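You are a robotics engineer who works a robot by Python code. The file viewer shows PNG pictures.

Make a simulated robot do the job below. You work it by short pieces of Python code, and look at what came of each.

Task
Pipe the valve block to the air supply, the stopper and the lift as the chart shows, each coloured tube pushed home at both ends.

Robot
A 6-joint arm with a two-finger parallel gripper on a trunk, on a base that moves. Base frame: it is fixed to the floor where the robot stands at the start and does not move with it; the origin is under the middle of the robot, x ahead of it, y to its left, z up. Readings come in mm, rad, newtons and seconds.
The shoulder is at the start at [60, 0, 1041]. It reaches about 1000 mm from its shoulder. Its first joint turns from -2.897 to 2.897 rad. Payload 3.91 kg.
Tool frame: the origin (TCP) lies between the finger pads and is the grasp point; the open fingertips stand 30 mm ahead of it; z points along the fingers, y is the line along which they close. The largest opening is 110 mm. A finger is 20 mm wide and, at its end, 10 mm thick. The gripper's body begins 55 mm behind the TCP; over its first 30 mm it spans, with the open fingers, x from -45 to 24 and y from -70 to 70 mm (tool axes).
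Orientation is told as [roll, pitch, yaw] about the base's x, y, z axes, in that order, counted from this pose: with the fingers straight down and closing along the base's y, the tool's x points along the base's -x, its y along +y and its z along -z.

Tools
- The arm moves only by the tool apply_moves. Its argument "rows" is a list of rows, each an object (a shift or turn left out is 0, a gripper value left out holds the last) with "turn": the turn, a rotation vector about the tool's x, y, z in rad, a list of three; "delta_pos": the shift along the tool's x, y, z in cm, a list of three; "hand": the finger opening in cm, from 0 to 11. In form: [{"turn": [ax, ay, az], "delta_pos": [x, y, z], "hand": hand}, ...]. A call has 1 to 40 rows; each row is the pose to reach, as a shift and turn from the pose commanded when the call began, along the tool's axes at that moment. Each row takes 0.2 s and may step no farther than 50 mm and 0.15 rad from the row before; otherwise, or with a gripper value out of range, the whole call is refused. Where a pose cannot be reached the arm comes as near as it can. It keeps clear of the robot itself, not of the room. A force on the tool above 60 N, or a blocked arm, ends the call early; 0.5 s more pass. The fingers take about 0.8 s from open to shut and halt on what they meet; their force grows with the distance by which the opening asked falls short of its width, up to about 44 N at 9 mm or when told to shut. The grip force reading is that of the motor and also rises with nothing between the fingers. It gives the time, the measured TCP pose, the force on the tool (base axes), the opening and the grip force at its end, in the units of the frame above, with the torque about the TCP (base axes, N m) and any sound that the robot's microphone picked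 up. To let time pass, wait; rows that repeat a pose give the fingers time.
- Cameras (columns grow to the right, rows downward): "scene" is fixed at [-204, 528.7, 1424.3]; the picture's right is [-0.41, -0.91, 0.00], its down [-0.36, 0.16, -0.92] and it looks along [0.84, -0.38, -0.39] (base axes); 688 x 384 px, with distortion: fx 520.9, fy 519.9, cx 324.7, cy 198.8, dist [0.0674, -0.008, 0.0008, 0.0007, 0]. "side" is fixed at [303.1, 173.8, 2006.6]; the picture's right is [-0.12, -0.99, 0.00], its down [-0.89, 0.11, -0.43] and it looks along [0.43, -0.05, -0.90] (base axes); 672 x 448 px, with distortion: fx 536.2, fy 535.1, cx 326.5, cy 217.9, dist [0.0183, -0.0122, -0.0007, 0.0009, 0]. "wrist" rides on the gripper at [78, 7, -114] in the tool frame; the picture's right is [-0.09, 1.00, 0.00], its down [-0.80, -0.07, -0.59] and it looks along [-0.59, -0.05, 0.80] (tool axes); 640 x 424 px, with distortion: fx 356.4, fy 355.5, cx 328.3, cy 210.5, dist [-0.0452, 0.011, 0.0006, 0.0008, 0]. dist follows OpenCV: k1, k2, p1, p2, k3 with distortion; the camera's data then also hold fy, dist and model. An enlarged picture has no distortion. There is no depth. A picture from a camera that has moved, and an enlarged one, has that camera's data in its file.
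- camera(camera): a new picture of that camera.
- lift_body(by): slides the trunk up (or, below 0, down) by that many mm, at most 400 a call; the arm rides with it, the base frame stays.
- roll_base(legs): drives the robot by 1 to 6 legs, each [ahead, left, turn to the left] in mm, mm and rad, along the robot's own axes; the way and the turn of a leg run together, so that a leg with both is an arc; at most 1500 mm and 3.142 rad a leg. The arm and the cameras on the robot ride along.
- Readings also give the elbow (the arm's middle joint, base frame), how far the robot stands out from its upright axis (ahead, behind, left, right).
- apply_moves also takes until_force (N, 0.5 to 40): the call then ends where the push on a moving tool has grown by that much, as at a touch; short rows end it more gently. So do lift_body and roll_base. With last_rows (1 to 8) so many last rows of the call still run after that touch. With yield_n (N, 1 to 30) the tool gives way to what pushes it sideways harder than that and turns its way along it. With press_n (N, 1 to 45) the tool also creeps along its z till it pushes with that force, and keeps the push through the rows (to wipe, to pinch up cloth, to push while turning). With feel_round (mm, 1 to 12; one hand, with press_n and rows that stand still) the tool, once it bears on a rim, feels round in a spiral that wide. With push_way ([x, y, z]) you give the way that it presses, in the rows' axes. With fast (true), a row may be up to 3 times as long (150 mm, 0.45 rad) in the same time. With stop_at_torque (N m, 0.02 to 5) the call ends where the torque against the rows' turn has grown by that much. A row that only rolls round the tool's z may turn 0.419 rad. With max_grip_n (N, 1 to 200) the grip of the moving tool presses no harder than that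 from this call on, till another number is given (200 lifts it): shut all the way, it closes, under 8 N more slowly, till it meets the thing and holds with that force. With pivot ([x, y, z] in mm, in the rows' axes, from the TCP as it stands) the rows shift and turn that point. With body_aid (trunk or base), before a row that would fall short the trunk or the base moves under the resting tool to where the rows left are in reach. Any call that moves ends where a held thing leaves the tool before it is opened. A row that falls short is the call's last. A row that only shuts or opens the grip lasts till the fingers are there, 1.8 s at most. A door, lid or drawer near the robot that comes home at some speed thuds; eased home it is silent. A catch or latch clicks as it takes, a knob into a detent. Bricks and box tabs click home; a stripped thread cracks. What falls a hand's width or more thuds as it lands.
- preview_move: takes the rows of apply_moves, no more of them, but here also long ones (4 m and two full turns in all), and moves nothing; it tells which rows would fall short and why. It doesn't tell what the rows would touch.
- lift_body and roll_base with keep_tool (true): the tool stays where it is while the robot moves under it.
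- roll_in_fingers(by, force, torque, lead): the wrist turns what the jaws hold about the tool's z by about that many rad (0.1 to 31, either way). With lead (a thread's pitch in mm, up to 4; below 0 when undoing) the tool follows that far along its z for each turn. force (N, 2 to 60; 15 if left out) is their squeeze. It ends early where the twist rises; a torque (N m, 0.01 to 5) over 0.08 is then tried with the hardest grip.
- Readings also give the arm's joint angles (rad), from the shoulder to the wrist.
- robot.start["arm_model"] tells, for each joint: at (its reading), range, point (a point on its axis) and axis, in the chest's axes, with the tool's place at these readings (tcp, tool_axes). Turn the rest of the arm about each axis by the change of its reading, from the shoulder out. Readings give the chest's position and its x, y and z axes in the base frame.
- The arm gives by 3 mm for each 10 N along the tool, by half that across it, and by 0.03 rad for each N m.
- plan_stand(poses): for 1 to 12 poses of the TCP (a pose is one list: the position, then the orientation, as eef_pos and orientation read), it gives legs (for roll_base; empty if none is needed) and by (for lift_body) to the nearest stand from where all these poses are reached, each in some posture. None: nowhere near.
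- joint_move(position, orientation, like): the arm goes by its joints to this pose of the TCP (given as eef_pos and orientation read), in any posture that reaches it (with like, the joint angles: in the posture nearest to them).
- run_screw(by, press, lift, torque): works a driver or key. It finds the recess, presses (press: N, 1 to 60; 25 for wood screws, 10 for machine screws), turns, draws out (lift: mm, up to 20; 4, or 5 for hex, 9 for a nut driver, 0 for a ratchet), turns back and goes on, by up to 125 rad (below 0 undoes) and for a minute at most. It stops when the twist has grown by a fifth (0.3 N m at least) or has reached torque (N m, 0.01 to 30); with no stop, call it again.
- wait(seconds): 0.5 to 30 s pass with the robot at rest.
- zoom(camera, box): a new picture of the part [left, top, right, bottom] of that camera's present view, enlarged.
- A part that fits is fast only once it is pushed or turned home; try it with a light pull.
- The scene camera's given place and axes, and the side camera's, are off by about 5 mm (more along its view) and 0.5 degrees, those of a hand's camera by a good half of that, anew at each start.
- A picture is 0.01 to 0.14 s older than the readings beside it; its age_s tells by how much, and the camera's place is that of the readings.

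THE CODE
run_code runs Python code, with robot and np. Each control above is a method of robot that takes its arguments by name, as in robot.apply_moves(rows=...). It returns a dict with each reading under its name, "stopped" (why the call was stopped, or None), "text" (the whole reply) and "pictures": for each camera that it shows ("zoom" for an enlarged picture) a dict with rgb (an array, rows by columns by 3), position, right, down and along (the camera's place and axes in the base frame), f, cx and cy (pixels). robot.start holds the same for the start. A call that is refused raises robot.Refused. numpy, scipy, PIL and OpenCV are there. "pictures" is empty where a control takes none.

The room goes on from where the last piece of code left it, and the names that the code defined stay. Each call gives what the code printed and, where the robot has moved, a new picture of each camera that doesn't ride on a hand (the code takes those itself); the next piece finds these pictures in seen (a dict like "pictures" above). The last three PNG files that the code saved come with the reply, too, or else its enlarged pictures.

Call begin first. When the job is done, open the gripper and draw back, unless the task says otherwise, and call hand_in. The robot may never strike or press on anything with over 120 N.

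Request:
begin()

```text
The code runs in /workdir/runs/start0.
clock: 0.0
eef_pos: [145.6, 317.7, 1234.7]
orientation: [0.002, 0.001, 0.002]
force: [0.2, 0.3, 0.7]
wrist_torque: [0.0, -0.01, 0.05]
width: 110.0
grip_force: 0.1
joint angles: [-1.506, 0.023, 0.0, 1.496, 0.0, 1.623, 1.506]
elbow: [58.2, -40.4, 1470.7]
trunk travel left (down, up): [-456.0, 84.0]
robot x, y, heading: [-1.8, 1.3, -0.001]
stands out: [280.0, 280.0, 388.0, 280.0]
chest position: [-0.8, -0.1, 1040.7]
chest axes: [[1.0, 0.0, 0.0004], [0.0, 1.0, -0.0006], [-0.0004, 0.0006, 1.0]]
at 0 s; pictures: scene, side
```

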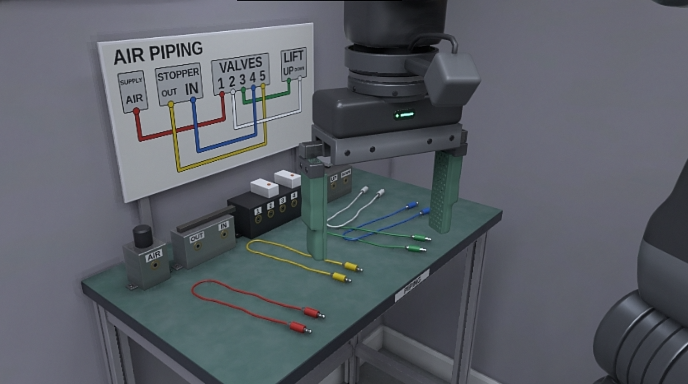

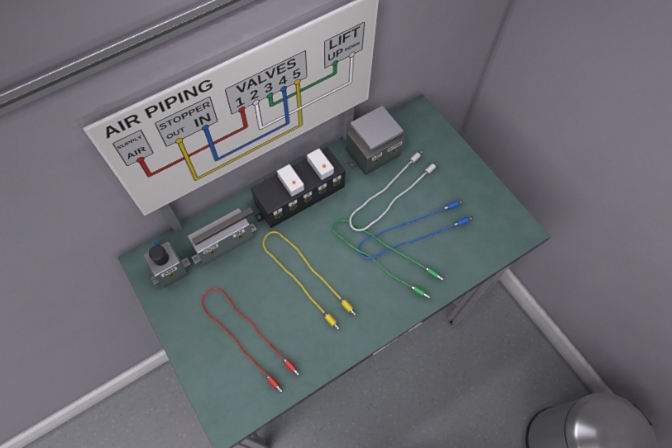

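```python
print(robot.start.keys())
print(robot.start['arm_model'])
for k,v in robot.start['pictures'].items():
    print(k,{a:b for a,b in v.items() if a!='rgb'})
r=robot.zoom(camera='scene',box=[90,15,330,205])
r=robot.zoom(camera='side',box=[130,90,420,300])
r=robot.zoom(camera='side',box=[300,130,500,320])
print(r['text'])
```

```text
dict_keys(['stopped', 'text', 'clock', 'eef_pos', 'orientation', 'force', 'wrist_torque', 'width', 'grip_force', 'joint angles', 'elbow', 'trunk travel left (down, up)', 'robot x, y, heading', 'stands out', 'chest position', 'chest axes', 'pictures', 'arm_model'])
{'at': [-1.5057, 0.02251, 0.0, 1.49662, 0.0, 1.62246, 1.5057], 'range': [[-2.86234, 2.86234], [-1.46608, 2.05949], [0.0, 0.0], [0.03491, 2.6529], [-2.86234, 2.86234], [-2.00713, 2.00713], [-3.00197, 3.00197]], 'point': [[60.3, -0.5, -179.9], [60.4, -0.6, 0.1], [60.6, 2.2, 129.1], [57.9, -41.1, 431.1], [65.6, 76.3, 387.2], [146.4, 316.0, 399.9], [146.4, 316.0, 329.9]], 'axis': [[-0.0004, 0.0006, -1.0], [-0.9979, 0.065, 0.0004], [0.0, 0.0, 0.0], [-0.9979, 0.065, 0.0004], [0.065, 0.9965, 0.0522], [-0.9979, 0.065, 0.0004], [-0.0003, 0.0006, -1.0]], 'slides': [False, False, False, False, False, False, False], 'tcp': [146.4, 316.1, 194.9], 'tool_axes': [[-1.0, 0.0, 0.0003], [0.0, 1.0, 0.0006], [-0.0003, 0.0006, -1.0]]}
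scene {'position': array([-204. ,  528.7, 1424.3]), 'right': array([-0.4146, -0.91  ,  0.    ]), 'down': array([-0.3581,  0.1632, -0.9193]), 'along': array([ 0.8366, -0.3812, -0.3935]), 'f': 520.9, 'cx': 324.7, 'cy': 198.8, 'fy': 519.9, 'dist': array([ 0.0674, -0.008 ,  0.0008,  0.0007,  0.    ]), 'model': 'radial', 'age_s': 0.079}
wrist {'position': array([  67.3,  324.3, 1348.9]), 'right': array([8.660e-02, 9.962e-01, 2.000e-04]), 'down': array([ 0.8002, -0.0697,  0.5957]), 'along': array([ 0.5934, -0.0514, -0.8032]), 'f': 356.4, 'cx': 328.3, 'cy': 210.5, 'fy': 355.5, 'dist': array([-0.0452,  0.011 ,  0.0006,  0.0008,  0.    ]), 'model': 'radial', 'age_s': 0.095}
side {'position': array([ 303.1,  173.8, 2006.6]), 'right': array([-0.1213, -0.9926,  0.    ]), 'down': array([-0.8942,  0.1093, -0.4341]), 'along': array([ 0.4309, -0.0527, -0.9008]), 'f': 536.2, 'cx': 326.5, 'cy': 217.9, 'fy': 535.1, 'dist': array([ 0.0183, -0.0122, -0.0007,  0.0009,  0.    ]), 'model': 'radial', 'age_s': 0.078}
2.35 times; it has an f, cx and cy of its own
at 0 s; pictures: 002_zoom.png, 003_zoom.png, 004_zoom.png
```

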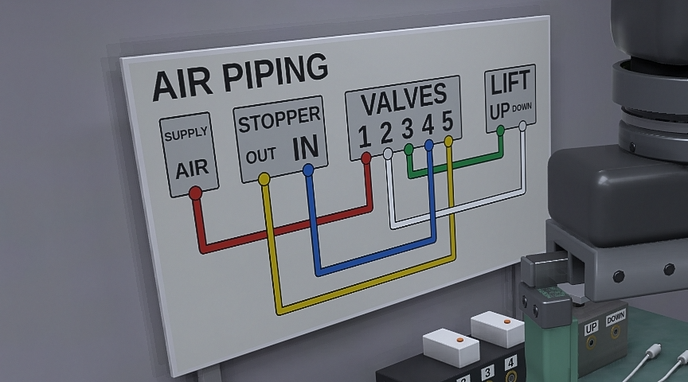

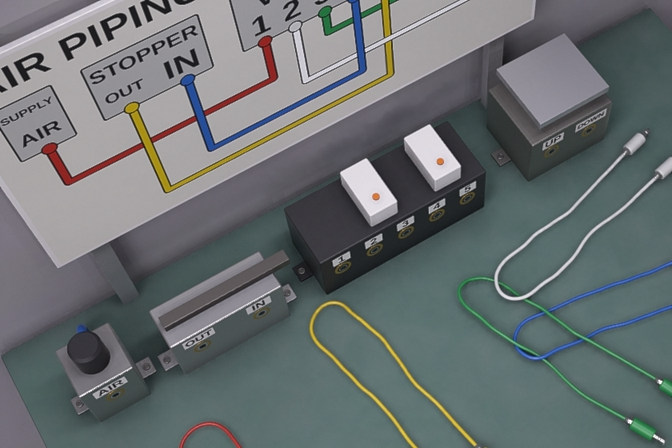

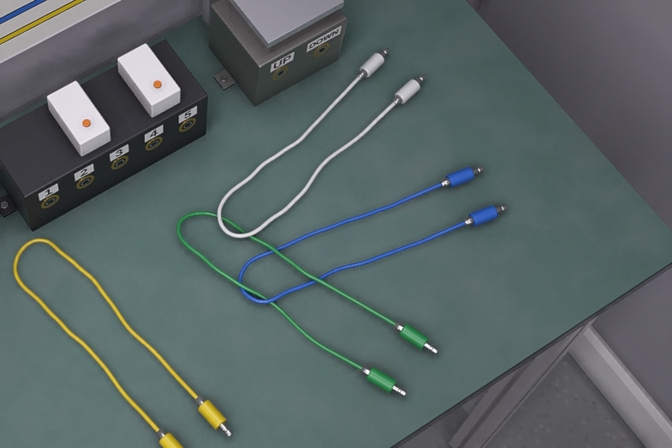

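```python
import cv2, numpy as np
from PIL import Image
from scipy.spatial.transform import Rotation as Rot
np.set_printoptions(precision=3,suppress=True)
def ray(p,uv):
    u,v=uv
    K=np.array([[p['f'],0,p['cx']],[0,p.get('fy',p['f']),p['cy']],[0,0,1.]])
    d=p.get('dist',None)
    if d is None: d=np.zeros(5)
    x,y=cv2.undistortPoints(np.array([[[u,v]]],float),K,np.array(d,float))[0,0]
    r=np.array(p['along'])+x*np.array(p['right'])+y*np.array(p['down'])
    return np.array(p['position'],float),r/np.linalg.norm(r)
def proj(p,X):
    X=np.atleast_2d(np.array(X,float))-np.array(p['position'])
    c=np.stack([X@np.array(p['right']),X@np.array(p['down']),X@np.array(p['along'])],1)
    K=np.array([[p['f'],0,p['cx']],[0,p.get('fy',p['f']),p['cy']],[0,0,1.]])
    d=p.get('dist',None)
    if d is None: d=np.zeros(5)
    return cv2.projectPoints(c,np.zeros(3),np.zeros(3),K,np.array(d,float))[0][:,0,:]
def tri(*obs):
    A=np.zeros((3,3));b=np.zeros(3);rs=[]
    for p,uv in obs:
        o,r=ray(p,uv);M=np.eye(3)-np.outer(r,r);A+=M;b+=M@o;rs.append((o,M))
    X=np.linalg.solve(A,b)
    return X,[round(float(np.linalg.norm(M@(X-o))),2) for o,M in rs]
def onz(p,uv,z):
    o,r=ray(p,uv);return o+r*(z-o[2])/r[2]
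def onplane(p,uv,P,n):
    o,r=ray(p,uv);return o+r*((np.array(P)-o)@n)/(r@n)
S=robot.start['pictures']['scene'];D=robot.start['pictures']['side']
for n,a,b in [('tabBL',(82,283),(119,258)),('tabFR',(502,212),(549,238)),('red1',(299,329),(274,383)),('red2',(314,314),(291,367)),('y1',(340,278),(331,321)),('y2',(352,267),(348,307)),('g1',(413,249),(419,292)),('g2',(420,238),(433,273)),('b1',(423,212),(463,221)),('b2',(411,206),(453,205)),('w1',(379,193),(431,169)),('w2',(363,190),(416,157)),('AIR',(156,266),(170,275)),('1',(258,220),(278,215))]:
    print(n,*tri((S,a),(D,b)))
z1=robot.zoom(camera='scene',box=[110,160,370,300])['pictures']['zoom']
z2=robot.zoom(camera='scene',box=[260,250,380,345])['pictures']['zoom']
z3=robot.zoom(camera='side',box=[250,290,370,400])['pictures']['zoom']
print({a:b for a,b in z3.items() if a!='rgb'})
```

```text
tabBL [808.548 592.441 859.641] [1.86, 1.86]
tabFR [ 737.605 -404.671  854.629] [2.57, 2.57]
red1 [488.359 261.02  862.371] [0.88, 0.88]
red2 [515.396 222.249 864.278] [0.17, 0.17]
y1 [601.651 127.702 866.271] [0.2, 0.2]
y2 [627.691  87.141 867.683] [0.31, 0.31]
g1 [643.263 -73.176 866.211] [0.73, 0.73]
g2 [ 681.78  -114.826  866.681] [1.55, 1.55]
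b1 [ 803.494 -210.055  863.687] [1.4, 1.4]
b2 [ 845.166 -197.536  866.265] [1.29, 1.29]
w1 [ 948.844 -163.104  869.958] [0.9, 0.9]
w2 [ 987.588 -133.517  869.596] [0.69, 0.69]
AIR [733.552 461.19  906.098] [1.33, 1.33]
1 [850.487 218.105 905.201] [0.48, 0.48]
{'position': array([ 303.1,  173.8, 2006.6]), 'right': array([-0.121, -0.993,  0.   ]), 'down': array([-0.894,  0.109, -0.434]), 'along': array([ 0.431, -0.053, -0.901]), 'f': 2182.7, 'cx': 403.1, 'cy': -294.2, 'age_s': 0.078}
at 0 s; pictures: 005_zoom.png, 006_zoom.png, 007_zoom.png
```

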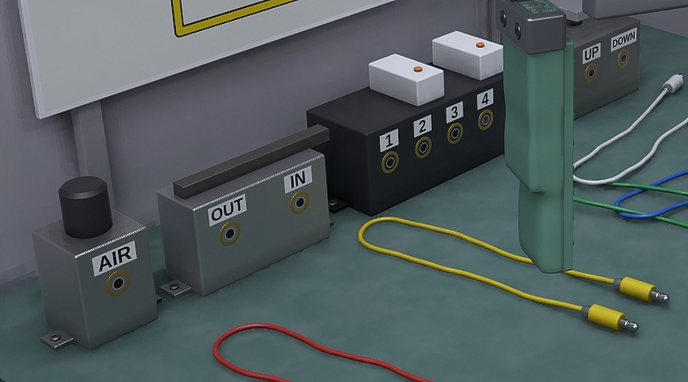

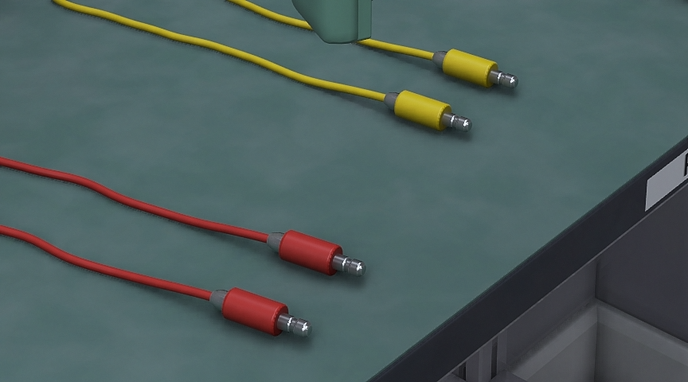

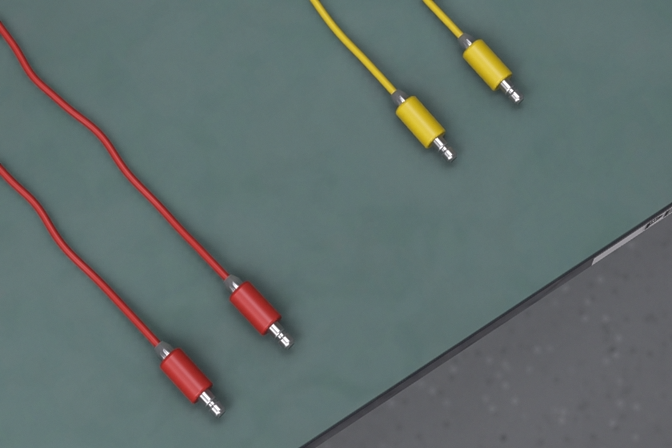

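```python
for n,uv in [('BL',(119,258)),('BR',(422,95)),('FR',(549,238)),('front',(240,439)),('left',(212,445)),('valveFL',(271,227)),('valveFR',(344,186))]:
    print(n,onz(D,uv,857))
print('FL',onz(S,(230,400),857))
print(tri((S,(122,202)),(D,(146,215))),tri((S,(97,42)),(D,(83,126))),tri((S,(313,23)),(D,(379,-8))))
z1=robot.zoom(camera='side',box=[320,195,420,275])['pictures']['zoom']
z2=robot.zoom(camera='scene',box=[310,170,440,260])['pictures']['zoom']
w=robot.camera(camera='wrist')['pictures']['wrist']
Image.fromarray(w['rgb']).save('w.png');Image.fromarray(z1['rgb']).save('z1.png');Image.fromarray(z2['rgb']).save('z2.png')
```

```text
BL [809.076 591.452 857.   ]
BR [1184.305 -190.718  857.   ]
FR [ 738.294 -401.437  857.   ]
front [390.053 335.96  857.   ]
left [385.847 391.306 857.   ]
valveFL [845.178 239.51  857.   ]
valveFR [934.099  53.446 857.   ]
FL [385.673 410.458 857.   ]
(array([ 836.967,  492.758, 1003.994]), [5.78, 5.78]) (array([ 840.495,  492.508, 1311.638]), [0.65, 0.65]) (array([1069.213,  -16.639, 1313.199]), [2.25, 2.25])
at 0 s; pictures: w.png, z1.png, z2.png
```

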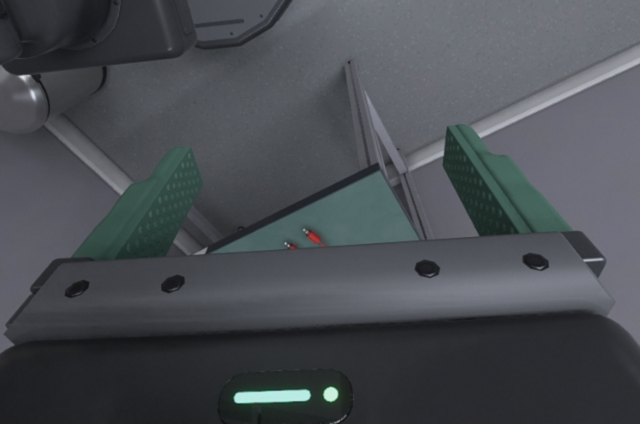

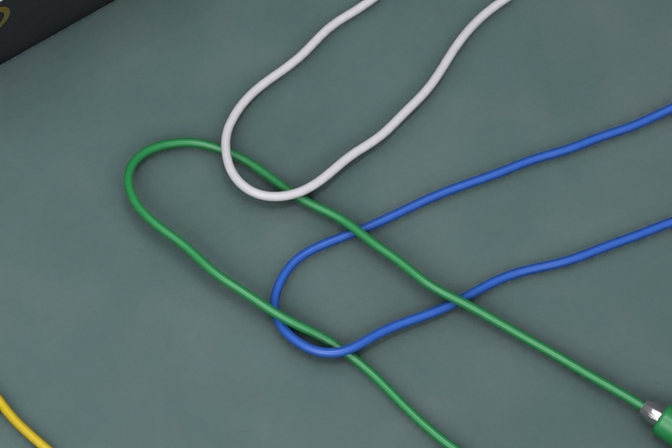

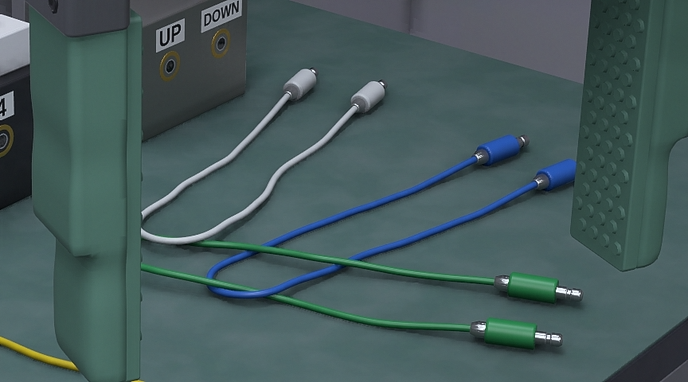

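```python
A=np.radians(25.5)
def Rz(a): return Rot.from_euler('z',a).as_matrix()
def T2B(p): return Rz(A)@np.array(p,float)
def B2T(p): return Rz(A).T@np.array(p,float)
R0=np.diag([-1.,1,-1])
def ori2R(o): return Rot.from_euler('xyz',o).as_matrix()@R0
def R2ori(R): return Rot.from_matrix(R@R0).as_euler('xyz')
def show(r):
    print('t',r['clock'],'T',B2T(r['eef_pos']),'ori',r['orientation'],'yawT %.1f'%np.degrees(r['orientation'][2]-A),'F_T',B2T(r['force']),'w',r['width'],'g',r['grip_force'],'stop',r['stopped'])
def goto_base(u,v,r,head=None):
    x,y,h=r['robot x, y, heading']
    if head is None: head=A
    d=Rz(h).T@(T2B([u,v,0])-np.array([x,y,0]))
    return d,head-h
d,dh=goto_base(150,-247,robot.start)
print(d,dh)
r=robot.roll_base(legs=[[0,0,float(dh)]])
print(r['text'])
d,dh=goto_base(150,-247,r)
r=robot.roll_base(legs=[[float(d[0]),float(d[1]),0]])
print(r['text'])
```

```text
[ 243.684 -159.418    0.   ] 0.44605895925855404
clock: 1.7
eef_pos: [-7.5, 349.3, 1235.3]
orientation: [-0.001, -0.001, 0.448]
force: [0.0, 0.6, -0.7]
wrist_torque: [0.02, -0.01, -0.02]
width: 110.0
grip_force: 0.0
joint angles: [-1.504, 0.024, 0.0, 1.496, -0.002, 1.621, 1.504]
elbow: [67.5, -11.2, 1472.2]
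trunk travel left (down, up): [-456.0, 84.0]
robot x, y, heading: [-0.6, -0.9, 0.447]
stands out: [280.0, 280.0, 388.0, 280.0]
chest position: [-1.0, -0.2, 1040.7]
chest axes: [[0.9008, 0.4343, 0.0004], [-0.4343, 0.9008, -0.0006], [-0.0006, 0.0004, 1.0]]
clock: 3.8
eef_pos: [236.3, 190.9, 1235.0]
orientation: [-0.001, -0.001, 0.448]
force: [-0.7, -0.3, 0.3]
wrist_torque: [-0.04, -0.02, -0.01]
width: 110.0
grip_force: 0.1
joint angles: [-1.504, 0.024, 0.0, 1.496, 0.0, 1.621, 1.504]
elbow: [314.3, -166.7, 1469.9]
trunk travel left (down, up): [-456.0, 84.0]
robot x, y, heading: [242.2, -158.9, 0.445]
stands out: [280.0, 280.0, 389.0, 280.0]
chest position: [242.3, -156.7, 1039.9]
chest axes: [[0.901, 0.4338, 0.0007], [-0.4338, 0.901, -0.0011], [-0.0011, 0.0007, 1.0]]
at 4 s; pictures: scene, side
```

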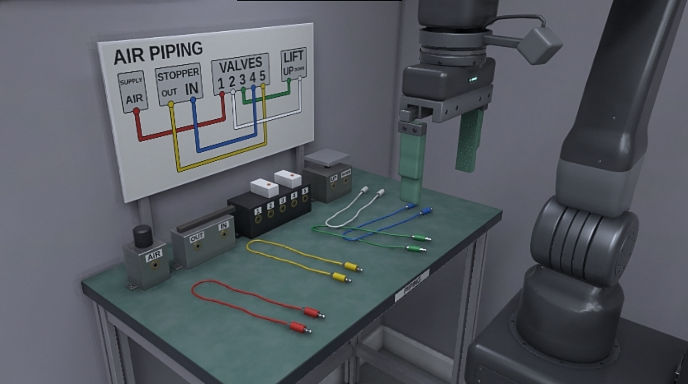

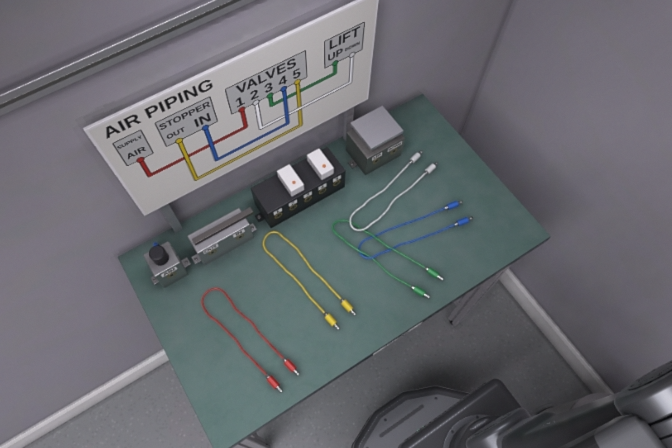

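```python
last=r
def upd(r):
    global last
    last=r;return r
def curT():
    return B2T(last['eef_pos'])
def curR(): return ori2R(last['orientation'])
def curyaw():
    j=last['joint angles'];approx=last['robot x, y, heading'][2]-A-j[0]-j[6]
    y=last['orientation'][2]-A
    return np.degrees(y+2*np.pi*np.round((approx-y)/(2*np.pi)))
def RT(yaw,pitch=0,roll=0):
    return Rz(A+np.radians(yaw))@Rot.from_euler('xy',np.radians([roll,pitch])).as_matrix()@R0
def curpr():
    o=last['orientation'];return np.degrees(o[1]),np.degrees(o[0])
def mkrows(poses,hand=None):
    p0=np.array(last['eef_pos']);Rc=curR();rows=[]
    for p,R in poses:
        row={'delta_pos':[float(x) for x in Rc.T@(p-p0)/10],'turn':[float(x) for x in Rot.from_matrix(Rc.T@R).as_rotvec()]}
        if hand is not None: row['hand']=hand/10
        rows.append(row)
    return rows
def move(pos=None,yaw=None,pitch=0,roll=0,hand=None,step=30,astep=7,quiet=False,**kw):
    p0=curT();y0=curyaw();pi0,ro0=curpr()
    p1=p0 if pos is None else np.array(pos,float)
    y1=y0 if yaw is None else yaw
    n=int(max(1,np.ceil(np.linalg.norm(p1-p0)/step),np.ceil(np.sqrt((y1-y0)**2+(pitch-pi0)**2+(roll-ro0)**2)/astep)))
    ts=np.arange(1,n+1)/n
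    if n>=4:
        ts=np.concatenate([[0.35/n],ts[:-1],[1-0.35/n,1]])
    poses=[(T2B(p0+(p1-p0)*t),RT(y0+(y1-y0)*t,pi0+(pitch-pi0)*t,ro0+(roll-ro0)*t)) for t in ts]
    per=40 if abs(y1-y0)<170 else int(np.ceil(len(poses)/np.ceil(abs(y1-y0)/150)))
    per=min(per,40)
    for i in range(0,len(poses),per):
        r=upd(robot.apply_moves(rows=mkrows(poses[i:i+per],hand),**kw))
        if r['stopped']: break
    if not quiet or r['stopped']: show(r)
    return r
def rel(dT,n=1,hand=None,quiet=False,hold=0,**kw):
    d=curR().T@T2B(dT)/10
    rows=[{'delta_pos':[float(x) for x in d*(i+1)/n]} for i in range(n)]
    rows+= [dict(rows[-1]) for _ in range(hold)]
    if hand is not None:
        for q in rows:q['hand']=hand/10
    r=upd(robot.apply_moves(rows=rows,**kw))
    if not quiet: show(r)
    return r
def grip(w,**kw):
    r=upd(robot.apply_moves(rows=[{'hand':w/10},{'hand':w/10}],**kw));show(r);return r
def cam(c='wrist'): return robot.camera(camera=c)['pictures'][c]
def zoom(c,box): return robot.zoom(camera=c,box=[int(round(b)) for b in box])['pictures']['zoom']
def save(p,name,rot=False):
    a=p['rgb'] if isinstance(p,dict) else p
    if rot:a=a[::-1,::-1]
    Image.fromarray(np.ascontiguousarray(a)).save(name)
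print(curT(),curyaw())
r=move([560,-100,1150],0,step=40)
print(r['joint angles'])
r=move([720,-250,1020],0,step=40)
print(r['text'])
w1=cam();save(w1,'w.png')
```

```text
[ 295.465   70.574 1235.   ] 0.16850922186088022
t 6.6 T [ 561.601 -100.13  1150.8  ] ori [0.001, 0.001, 0.448] yawT 0.2 F_T [ 0.242  1.436 -0.1  ] w 110.0 g 0.2 stop None
[-0.567, 0.185, 0.0, 1.578, 0.0, 1.379, 0.567]
t 9.5 T [ 720.318 -250.287 1020.   ] ori [0.001, 0.003, 0.439] yawT -0.3 F_T [-1.428 -0.205  0.2  ] w 110.0 g 0.0 stop None
clock: 9.5
eef_pos: [757.9, 84.2, 1020.0]
orientation: [0.001, 0.003, 0.439]
force: [-1.2, -0.8, 0.2]
wrist_torque: [0.0, 0.01, 0.01]
width: 110.0
grip_force: 0.0
joint angles: [-0.119, 0.595, 0.0, 1.419, 0.002, 1.129, 0.126]
elbow: [467.6, -24.7, 1422.1]
joints allow a turn about the tool's z of: [2.793, -3.142]
trunk travel left (down, up): [-456.0, 84.0]
robot x, y, heading: [242.4, -159.0, 0.445]
stands out: [614.0, 280.0, 280.0, 280.0]
chest position: [244.6, -157.0, 1040.7]
chest axes: [[0.901, 0.4338, -0.0011], [-0.4338, 0.901, -0.0001], [0.001, 0.0006, 1.0]]
at 10 s; pictures: scene, side, w.png
```

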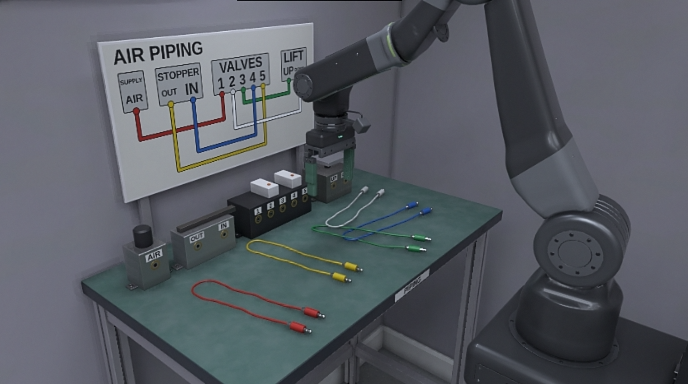

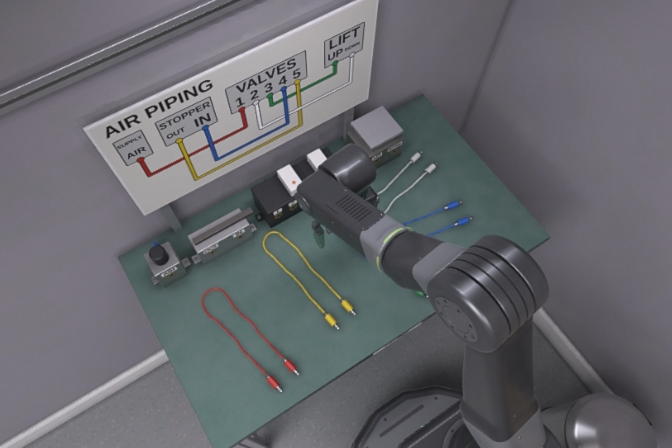

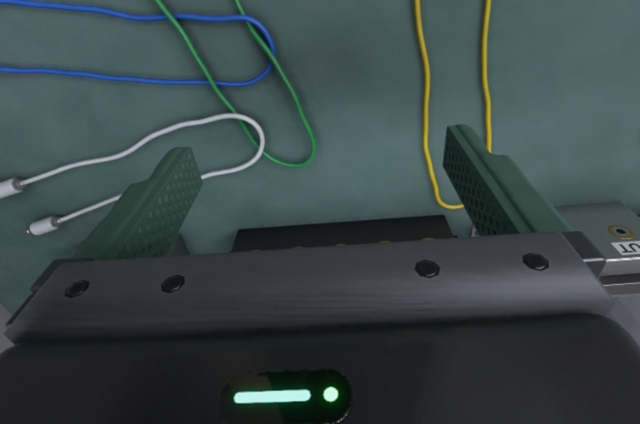

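```python
r=move([790,-250,965],0,pitch=-20)
w=cam();save(w,'w.png')
z=zoom('wrist',[170,90,490,250]);save(z,'z.png')
print({a:b for a,b in w.items() if a!='rgb'})
print({a:b for a,b in z.items() if a!='rgb'},z['rgb'].shape)
```

```text
t 11.2 T [ 789.804 -251.41   964.   ] ori [-0.003, -0.35, 0.447] yawT 0.1 F_T [ 0.726 -0.568  0.5  ] w 110.0 g 0.1 stop None
{'position': array([ 715.2,   70.9, 1044. ]), 'right': array([-0.354,  0.935,  0.026]), 'down': array([0.523, 0.175, 0.834]), 'along': array([ 0.775,  0.309, -0.551]), 'f': 356.4, 'cx': 328.3, 'cy': 210.5, 'fy': 355.5, 'dist': array([-0.045,  0.011,  0.001,  0.001,  0.   ]), 'model': 'radial', 'age_s': 0.088}
{'position': array([ 715.2,   70.9, 1044. ]), 'right': array([-0.354,  0.935,  0.026]), 'down': array([0.523, 0.175, 0.834]), 'along': array([ 0.775,  0.309, -0.551]), 'f': 702.9, 'cx': 316.9, 'cy': 292.7, 'age_s': 0.088} (422, 640, 3)
at 11 s; pictures: scene, side, w.png, z.png
```

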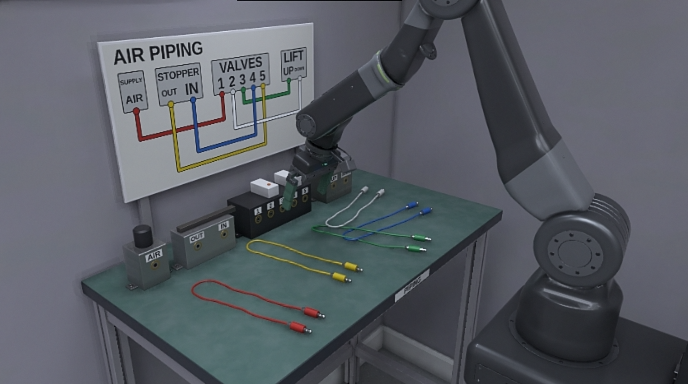

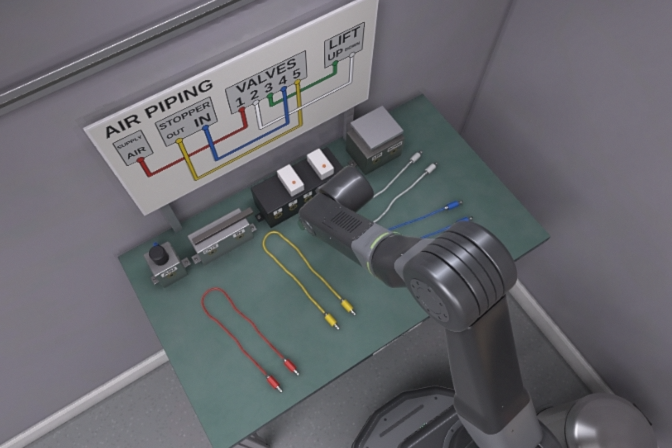

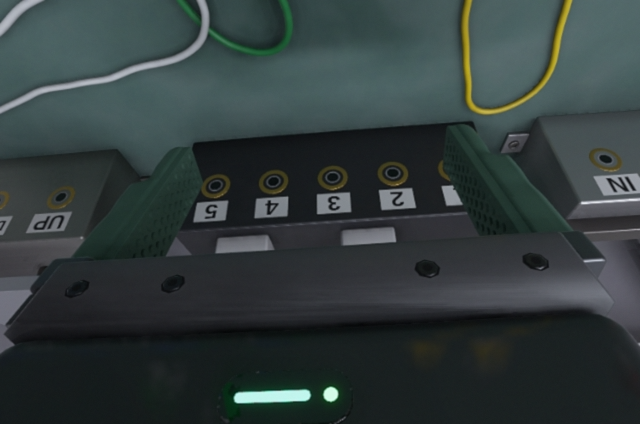

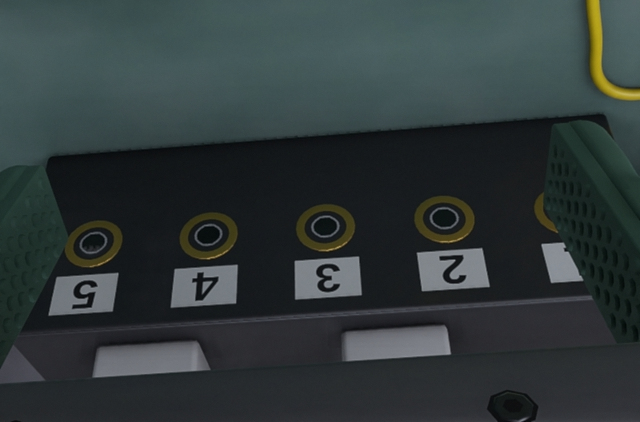

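```python
Un=T2B([1,0,0])
for n,uv in [('5',(215,186)),('4',(273,182)),('3',(332,178)),('2',(393,173)),('UP',(61,197)),('IN',(604,159))]:
    print(n,B2T(onplane(w,uv,T2B([863,0,0]),Un)))
zs=robot.zoom(camera='side',box=[130,200,270,300])['pictures']['zoom']
z=zoom('wrist',[280,143,386,213]);save(z,'z.png')
for n,uv in [('OUT',(199,246)),('IN',(224,236)),('AIR',(155,265)),('UP',(333,186)),('DOWN',(345,181)),('1',(258,220))]:
    print(n,B2T(onplane(S,uv,T2B([863,0,0]),Un)))
```

```text
5 [ 863.    -333.561  893.993]
4 [ 863.    -293.101  894.283]
3 [ 863.    -253.04   894.552]
2 [ 863.    -212.331  894.008]
UP [ 863.    -448.477  893.18 ]
IN [863.    -73.702 894.36 ]
OUT [863.     -4.193 905.115]
IN [863.    -70.395 902.252]
AIR [863.     99.47  906.662]
UP [ 863.    -446.243  904.773]
DOWN [ 863.    -498.694  903.617]
1 [ 863.    -171.231  903.94 ]
at 11 s; pictures: z.png
```

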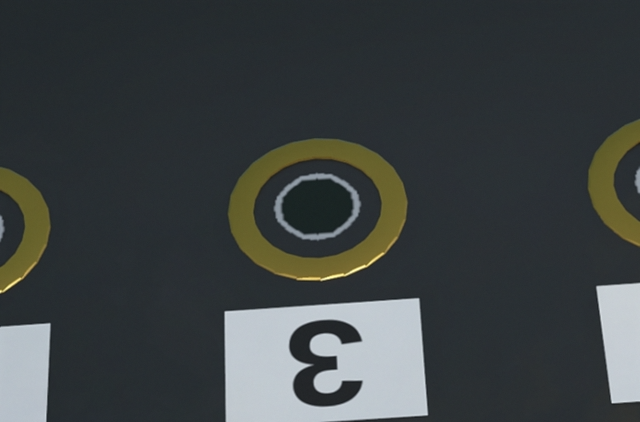

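```python
ports={'AIR':[855,97,901],'OUT':[855,-4,901],'IN':[855,-74,901],'1':[855,-172,901],'2':[855,-212,901],'3':[855,-253,901],'4':[855,-293,901],'5':[855,-333,901],'UP':[855,-445,901],'DOWN':[855,-497,901]}
def zoom_at(w,X,half=53,c='wrist'):
    u,v=proj(w,X)[0];H,W=w['rgb'].shape[:2];hv=half*H/W
    u=np.clip(u,half,W-half);v=np.clip(v,hv,H-hv)
    return zoom(c,[u-half,v-hv,u+half,v+hv])
def ring(z,X,maxd=70):
    hsv=cv2.cvtColor(cv2.GaussianBlur(z['rgb'],(0,0),1.0),cv2.COLOR_RGB2HSV)
    m=((hsv[...,0]>14)&(hsv[...,0]<36)&(hsv[...,1]>85)&(hsv[...,2]>45)).astype(np.uint8)
    m=cv2.morphologyEx(m,cv2.MORPH_CLOSE,np.ones((3,3),np.uint8))
    cs,h=cv2.findContours(m,cv2.RETR_CCOMP,cv2.CHAIN_APPROX_NONE)
    pc=proj(z,X)[0];best=None
    for i,c in enumerate(cs):
        if h[0][i][3]!=-1 or h[0][i][2]==-1 or len(c)<100: continue
        e=cv2.fitEllipse(c);d=np.linalg.norm(np.array(e[0])-pc)
        fill=cv2.contourArea(c)/(np.pi*e[1][0]*e[1][1]/4)
        hull=cv2.contourArea(c)/cv2.contourArea(cv2.convexHull(c))
        if d<maxd and abs(fill-1)<0.02 and hull>0.975 and (best is None or d<best[0]): best=(d,e,c[:,0,:].astype(float))
    return best
def circfit(P):
    Am=np.c_[2*P,np.ones(len(P))];s=np.linalg.lstsq(Am,(P**2).sum(1),rcond=None)[0]
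    r=np.sqrt(s[2]+s[0]**2+s[1]**2);return s[:2],r,np.std(np.linalg.norm(P-s[:2],axis=1))
def rays(z,pts):
    pts=np.atleast_2d(pts)
    return np.array(z['along'])+np.outer((pts[:,0]-z['cx'])/z['f'],z['right'])+np.outer((pts[:,1]-z['cy'])/z['f'],z['down'])
def faceT(z,pts,u):
    d=rays(z,pts)@Rz(A);o=B2T(z['position'])
    return o+d*((u-o[0])/d[:,0])[:,None]
obs=[]
def survey(names=None):
    w=cam();out=[]
    for n in (names or ports):
        X=T2B(ports[n]);u,v=proj(w,X)[0]
        if not(20<u<620 and 15<v<245) or (X-w['position'])@w['along']<50: continue
        z=zoom_at(w,X);b=ring(z,X,90)
        if b is None: continue
        P=faceT(z,b[2],ports[n][0]);c,rad,sd=circfit(P[:,1:])
        uv=proj(z,T2B([ports[n][0],*c]))[0]
        m={k:v for k,v in z.items() if k!='rgb'}
        obs.append(dict(n=n,z=m,uv=uv,pos=np.array(last['eef_pos']),R=curR(),cont=b[2][::4]))
        out.append('%s v%.1f z%.1f r%.2f sd%.2f'%(n,c[0],c[1],rad,sd))
    print(out);return w
w=survey()
for pos,yaw,pit in [([770,-250,945],0,-35),([815,-230,965],0,-5),([790,-320,965],25,-20),([790,-190,965],-25,-20),([790,-120,965],0,-20),([790,-400,975],0,-20)]:
    move(pos,yaw,pitch=pit);w=survey()
save(w,'w.png')
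```

```text
['IN v-80.2 z901.0 r9.40 sd0.05', '2 v-213.9 z900.7 r9.56 sd0.06', '3 v-252.3 z900.5 r9.54 sd0.08', '4 v-290.7 z900.4 r9.57 sd0.07', '5 v-329.2 z900.3 r9.55 sd0.09', 'UP v-439.6 z899.9 r9.56 sd0.08']
t 12.3 T [ 770.935 -249.39   947.4  ] ori [0.007, -0.585, 0.441] yawT -0.2 F_T [ 0.176  0.137 -0.3  ] w 110.0 g 0.0 stop None
['IN v-79.8 z898.0 r9.45 sd0.05', '2 v-214.2 z897.3 r9.62 sd0.05', '3 v-252.8 z897.1 r9.62 sd0.05', '4 v-291.4 z896.9 r9.64 sd0.05', '5 v-330.0 z896.7 r9.57 sd0.21', 'UP v-441.0 z896.0 r9.62 sd0.07']
t 14.1 T [ 814.771 -230.192  964.8  ] ori [-0.006, -0.087, 0.448] yawT 0.2 F_T [-0.435 -0.679  0.5  ] w 110.0 g 0.0 stop None
['IN v-81.2 z905.6 r9.23 sd0.06', '1 v-175.1 z905.4 r9.41 sd0.06', '2 v-212.8 z905.4 r9.37 sd0.06', '3 v-250.6 z905.3 r9.38 sd0.07', '4 v-288.4 z905.3 r9.39 sd0.08']
t 16.5 T [ 789.27  -318.961  964.9  ] ori [0.007, -0.351, 0.88] yawT 24.9 F_T [ 0.499 -0.349 -0.9  ] w 110.0 g 0.1 stop None
['2 v-221.3 z903.1 r9.36 sd0.13', '3 v-259.0 z903.3 r9.38 sd0.07', '4 v-296.8 z903.3 r9.38 sd0.08', '5 v-334.6 z903.2 r9.33 sd0.13', 'UP v-442.7 z903.3 r9.40 sd0.05']
t 19.6 T [ 790.82  -188.189  964.1  ] ori [-0.008, -0.353, 0.017] yawT -24.5 F_T [ 0.73  -0.792  0.4  ] w 110.0 g 0.0 stop None
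['IN v-74.2 z900.4 r9.48 sd0.05', '1 v-170.1 z900.0 r9.60 sd0.07', '2 v-208.6 z900.0 r9.58 sd0.07', '3 v-247.1 z899.8 r9.59 sd0.08', '4 v-285.9 z899.7 r9.60 sd0.09', '5 v-324.5 z899.6 r9.57 sd0.10']
t 21.3 T [ 790.853 -122.616  964.8  ] ori [-0.002, -0.351, 0.442] yawT -0.2 F_T [-0.404  0.082 -0.3  ] w 110.0 g 0.1 stop None
['IN v-73.9 z900.2 r9.45 sd0.05', '1 v-169.8 z899.9 r9.58 sd0.07', '4 v-285.5 z899.5 r9.57 sd0.08', '5 v-324.2 z899.5 r9.60 sd0.09']
t 24.7 T [ 790.521 -400.658  973.9  ] ori [0.004, -0.348, 0.439] yawT -0.3 F_T [-0.224 -0.004  0.   ] w 110.0 g 0.1 stop None
['3 v-257.1 z902.9 r9.46 sd0.11', 'UP v-442.8 z902.5 r9.49 sd0.06']
at 25 s; pictures: scene, side, w.png
```

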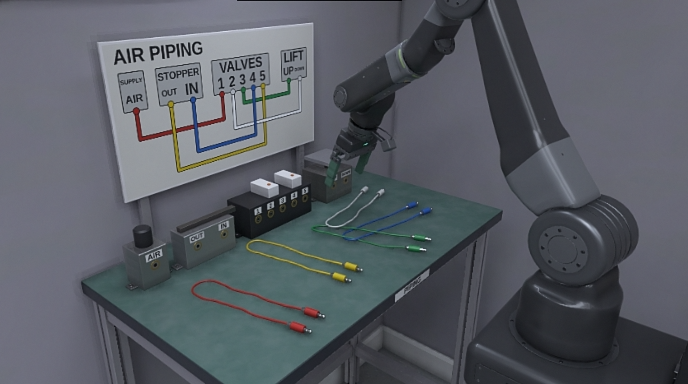

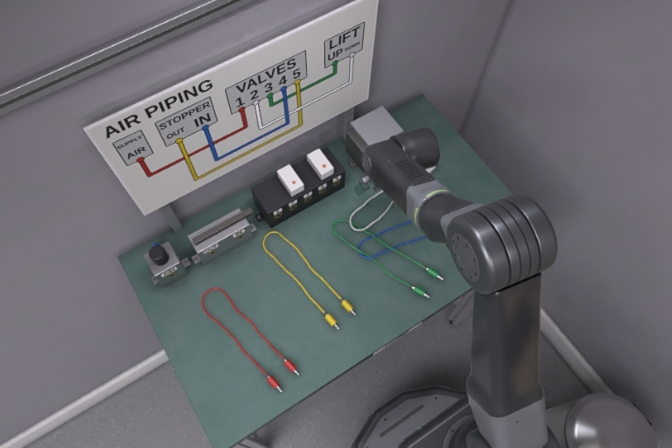

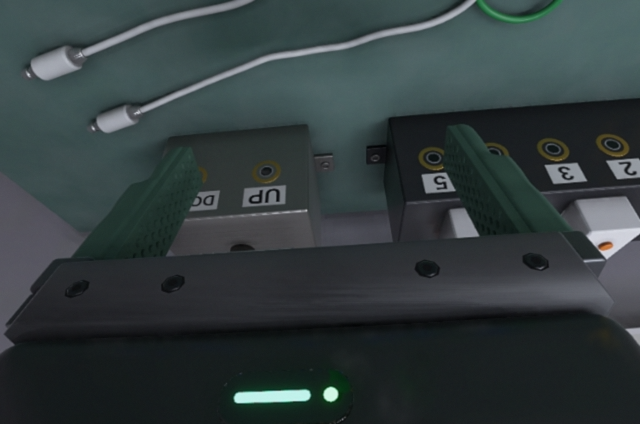

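```python
for n in ports: ports[n][0]=864; ports[n][2]=894
for pos,yaw,pit in [([800,-470,985],0,-10),([770,-480,955],15,-33),([770,-420,955],-20,-30),([770,-30,950],0,-33),([810,-30,975],0,-8),([800,80,975],15,-12),([770,70,950],0,-33),([780,20,960],25,-25)]:
    move(pos,yaw,pitch=pit);w=survey()
save(w,'w.png')
from scipy.optimize import least_squares
names=list(ports)
def corr(z,Rtool,x):
    z=dict(z);Rc=Rtool@Rot.from_rotvec(x[3:6]).as_matrix()@Rtool.T
    z['position']=np.array(z['position'])+Rtool@x[:3]
    for k in('right','down','along'): z[k]=Rc@np.array(z[k])
    return z
def res(x):
    out=[]
    for o in obs:
        i=names.index(o['n']);X=T2B(x[6+3*i:9+3*i]);z=corr(o['z'],o['R'],x)
        dist=(X-z['position'])@z['along']
        out+=list((proj(z,X)[0]-o['uv'])*dist/z['f'])
    return np.r_[out,x[:3]/3*0.4,x[3:6]/0.005*0.4]
x0=np.r_[np.zeros(6),np.array([ports[n] for n in names],float).ravel()]
s=least_squares(res,x0,x_scale=np.r_[1,1,1,.005,.005,.005,np.ones(30)])
print(s.x[:3],np.degrees(s.x[3:6]),'rms',np.sqrt(np.mean(s.fun[:-6]**2)),len(obs))
for i,n in enumerate(names): print(n,s.x[6+3*i:9+3*i],sum(o['n']==n for o in obs))
cov=np.linalg.inv(s.jac.T@s.jac)*0.4**2;print(np.sqrt(np.diag(cov))[:12])
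print(s.fun[:-6].reshape(-1,2).T)
```

```text
t 25.9 T [ 799.037 -468.98   986.5  ] ori [0.004, -0.173, 0.447] yawT 0.1 F_T [0.396 0.365 0.3  ] w 110.0 g 0.1 stop None
['4 v-291.1 z894.9 r9.95 sd0.07', '5 v-331.2 z894.8 r9.94 sd0.10', 'UP v-445.6 z894.5 r9.96 sd0.07', 'DOWN v-497.9 z894.3 r9.98 sd0.08']
t 27.6 T [ 770.486 -480.29   954.3  ] ori [-0.001, -0.578, 0.704] yawT 14.8 F_T [-0.172 -0.361  0.9  ] w 110.0 g 0.1 stop None
['2 v-216.6 z896.0 r9.75 sd0.14', '3 v-255.8 z895.9 r9.79 sd0.14', 'UP v-447.6 z895.4 r9.83 sd0.05', 'DOWN v-499.3 z895.3 r9.85 sd0.05']
t 29.5 T [ 769.606 -418.491  953.9  ] ori [-0.003, -0.522, 0.104] yawT -19.5 F_T [-0.15   0.847 -0.7  ] w 110.0 g 0.1 stop None
['4 v-290.2 z893.0 r10.05 sd0.05', '5 v-330.6 z892.8 r10.04 sd0.08', 'UP v-446.2 z892.3 r10.04 sd0.06', 'DOWN v-499.1 z892.0 r10.06 sd0.07']
t 33.7 T [770.558 -31.835 951.   ] ori [0.0, -0.573, 0.438] yawT -0.4 F_T [-0.722  0.344 -1.2  ] w 110.0 g 0.0 stop None
['OUT v-2.0 z894.1 r9.90 sd0.05', 'IN v-72.4 z894.0 r9.92 sd0.06', '2 v-213.8 z893.7 r9.98 sd0.13', '3 v-254.3 z893.7 r10.05 sd0.08']
t 35.3 T [809.865 -28.868 974.4  ] ori [0.002, -0.142, 0.451] yawT 0.3 F_T [0.757 0.193 0.3  ] w 110.0 g 0.1 stop None
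['AIR v98.8 z893.9 r9.93 sd0.21', 'OUT v-2.3 z893.6 r10.00 sd0.07', 'IN v-73.3 z893.4 r10.02 sd0.07', '2 v-216.0 z893.2 r10.11 sd0.09']
t 36.9 T [802.604  80.181 974.6  ] ori [-0.001, -0.212, 0.703] yawT 14.8 F_T [-0.976 -0.421  0.2  ] w 110.0 g 0.0 stop None
['AIR v96.7 z894.7 r9.87 sd0.06', 'IN v-73.8 z894.6 r9.93 sd0.07']
t 38.5 T [767.572  71.076 948.1  ] ori [-0.008, -0.575, 0.451] yawT 0.3 F_T [-0.349 -0.499  0.2  ] w 110.0 g 0.1 stop None
['AIR v97.9 z893.8 r9.90 sd0.05', 'OUT v-2.5 z893.7 r9.90 sd0.05']
t 40.1 T [780.346  19.114 962.5  ] ori [0.006, -0.441, 0.883] yawT 25.1 F_T [-0.211 -0.675  1.5  ] w 110.0 g 0.0 stop None
['AIR v95.3 z895.0 r9.81 sd0.05', 'OUT v-4.2 z895.1 r9.80 sd0.05', 'IN v-73.8 z895.2 r9.82 sd0.04']
[-3.784  4.66  -0.127] [-0.079  0.016 -0.285] rms 0.48986664796122353 61
AIR [865.824 103.123 896.036] 4
OUT [866.317   3.101 896.216] 4
IN [866.177 -67.195 895.938] 9
1 [ 866.067 -166.981  895.806] 3
2 [ 866.133 -207.136  896.273] 8
3 [ 865.83  -246.768  896.626] 8
4 [ 865.909 -286.711  896.148] 8
5 [ 865.998 -326.691  896.049] 7
UP [ 865.786 -440.606  896.695] 7
DOWN [ 866.398 -492.666  896.451] 3
[0.624 0.434 0.496 0.001 0.003 0.001 0.653 0.469 0.663 0.703 0.394 0.673]
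[[-0.162 -0.074  0.328  0.298  0.342  0.128  0.21   0.429  0.852  0.86
   0.78   0.813 -0.404 -0.22  -0.373 -0.132 -0.104 -0.835 -0.282 -0.256
  -0.132  0.173  0.986  0.565  0.275  0.223  0.16   0.013 -0.533 -0.479
  -0.605 -0.585 -1.554 -1.222 -0.635 -0.632 -0.487 -0.632  0.61   1.068
   0.616  0.413  0.226  0.202  0.27   0.424 -0.379 -0.554 -0.389 -0.342
  -0.295  0.037 -0.025  0.304  0.179 -0.219 -0.344 -0.388  0.43   0.645
   0.499]
 [ 0.465  0.442  0.473  0.086  0.025  0.297  0.248  0.702  0.891  0.559
   0.583  1.265  0.301 -0.089  0.135  0.007 -0.344  0.355  0.298 -0.168
  -0.289 -0.367 -0.387 -0.505 -0.108 -0.064 -0.415 -0.407  0.741  0.453
   0.463  0.353 -0.35  -0.811 -0.364 -0.402 -0.355 -0.116 -0.446 -0.363
  -0.617 -0.595  0.055  0.041  0.525  0.654 -0.237 -0.721 -0.693 -0.659
   0.003  0.276 -0.142 -0.335  0.114 -0.268 -0.323 -0.208  0.365  0.345
  -0.338]]
at 40 s; pictures: scene, side, w.png
```

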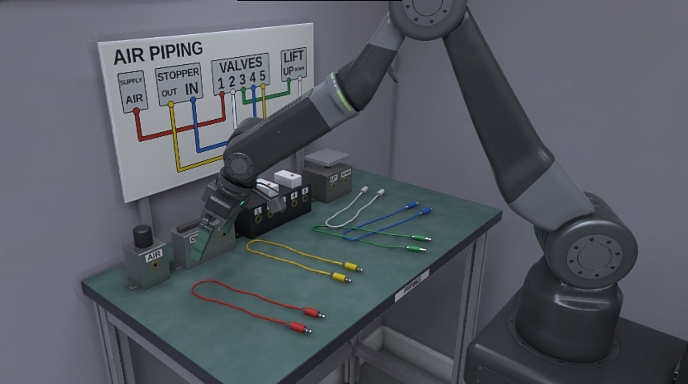

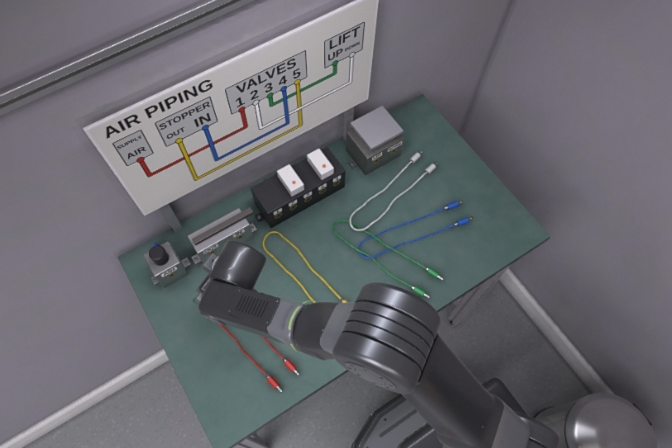

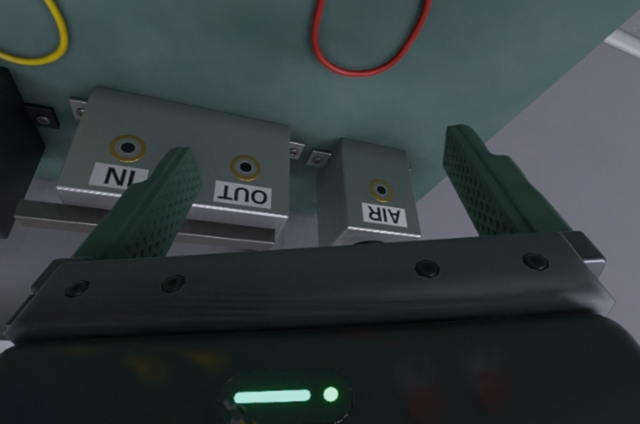

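```python
CX=s.x[:6].copy()
PV={'AIR':103.1,'OUT':3.1,'IN':-67.1,'1':-167,'2':-207,'3':-246.9,'4':-286.8,'5':-326.8,'UP':-440.6,'DOWN':-492.7}
PU,PZ=866.0,896.2
_cam,_zoom=cam,zoom
def cam(c='wrist'):
    p=_cam(c)
    if c=='wrist': p=corr(p,curR(),CX);p['tcp']=np.array(last['eef_pos']);p['R']=curR()
    return p
def zoom(c,box):
    p=_zoom(c,box)
    if c=='wrist': p=corr(p,curR(),CX);p['tcp']=np.array(last['eef_pos']);p['R']=curR()
    return p
def triT(*o):
    X,e=tri(*o);return B2T(X),e
move([740,0,1020],0)
zs=zoom('side',[330,95,450,190]);save(zs,'z1.png')
zc=zoom('scene',[290,140,400,210]);save(zc,'z2.png')
move([760,-540,1040],-80,step=40)
move([800,-560,1010],-80,hand=50)
wa=cam();save(wa,'w.png')
```

```text
t 42.0 T [ 740.789    0.756 1020.8  ] ori [-0.006, 0.003, 0.442] yawT -0.2 F_T [-0.714 -0.103 -0.3  ] w 110.0 g 0.1 stop None
t 45.7 T [ 756.993 -543.654 1037.7  ] ori [0.003, 0.002, -0.949] yawT -79.9 F_T [-0.671 -0.012  0.1  ] w 110.0 g 0.1 stop None
t 47.5 T [ 802.506 -556.942 1009.2  ] ori [0.0, -0.001, -0.952] yawT -80.0 F_T [ 0.478  0.769 -0.4  ] w 50.0 g 0.0 stop None
at 48 s; pictures: scene, side, z1.png, z2.png, w.png
```

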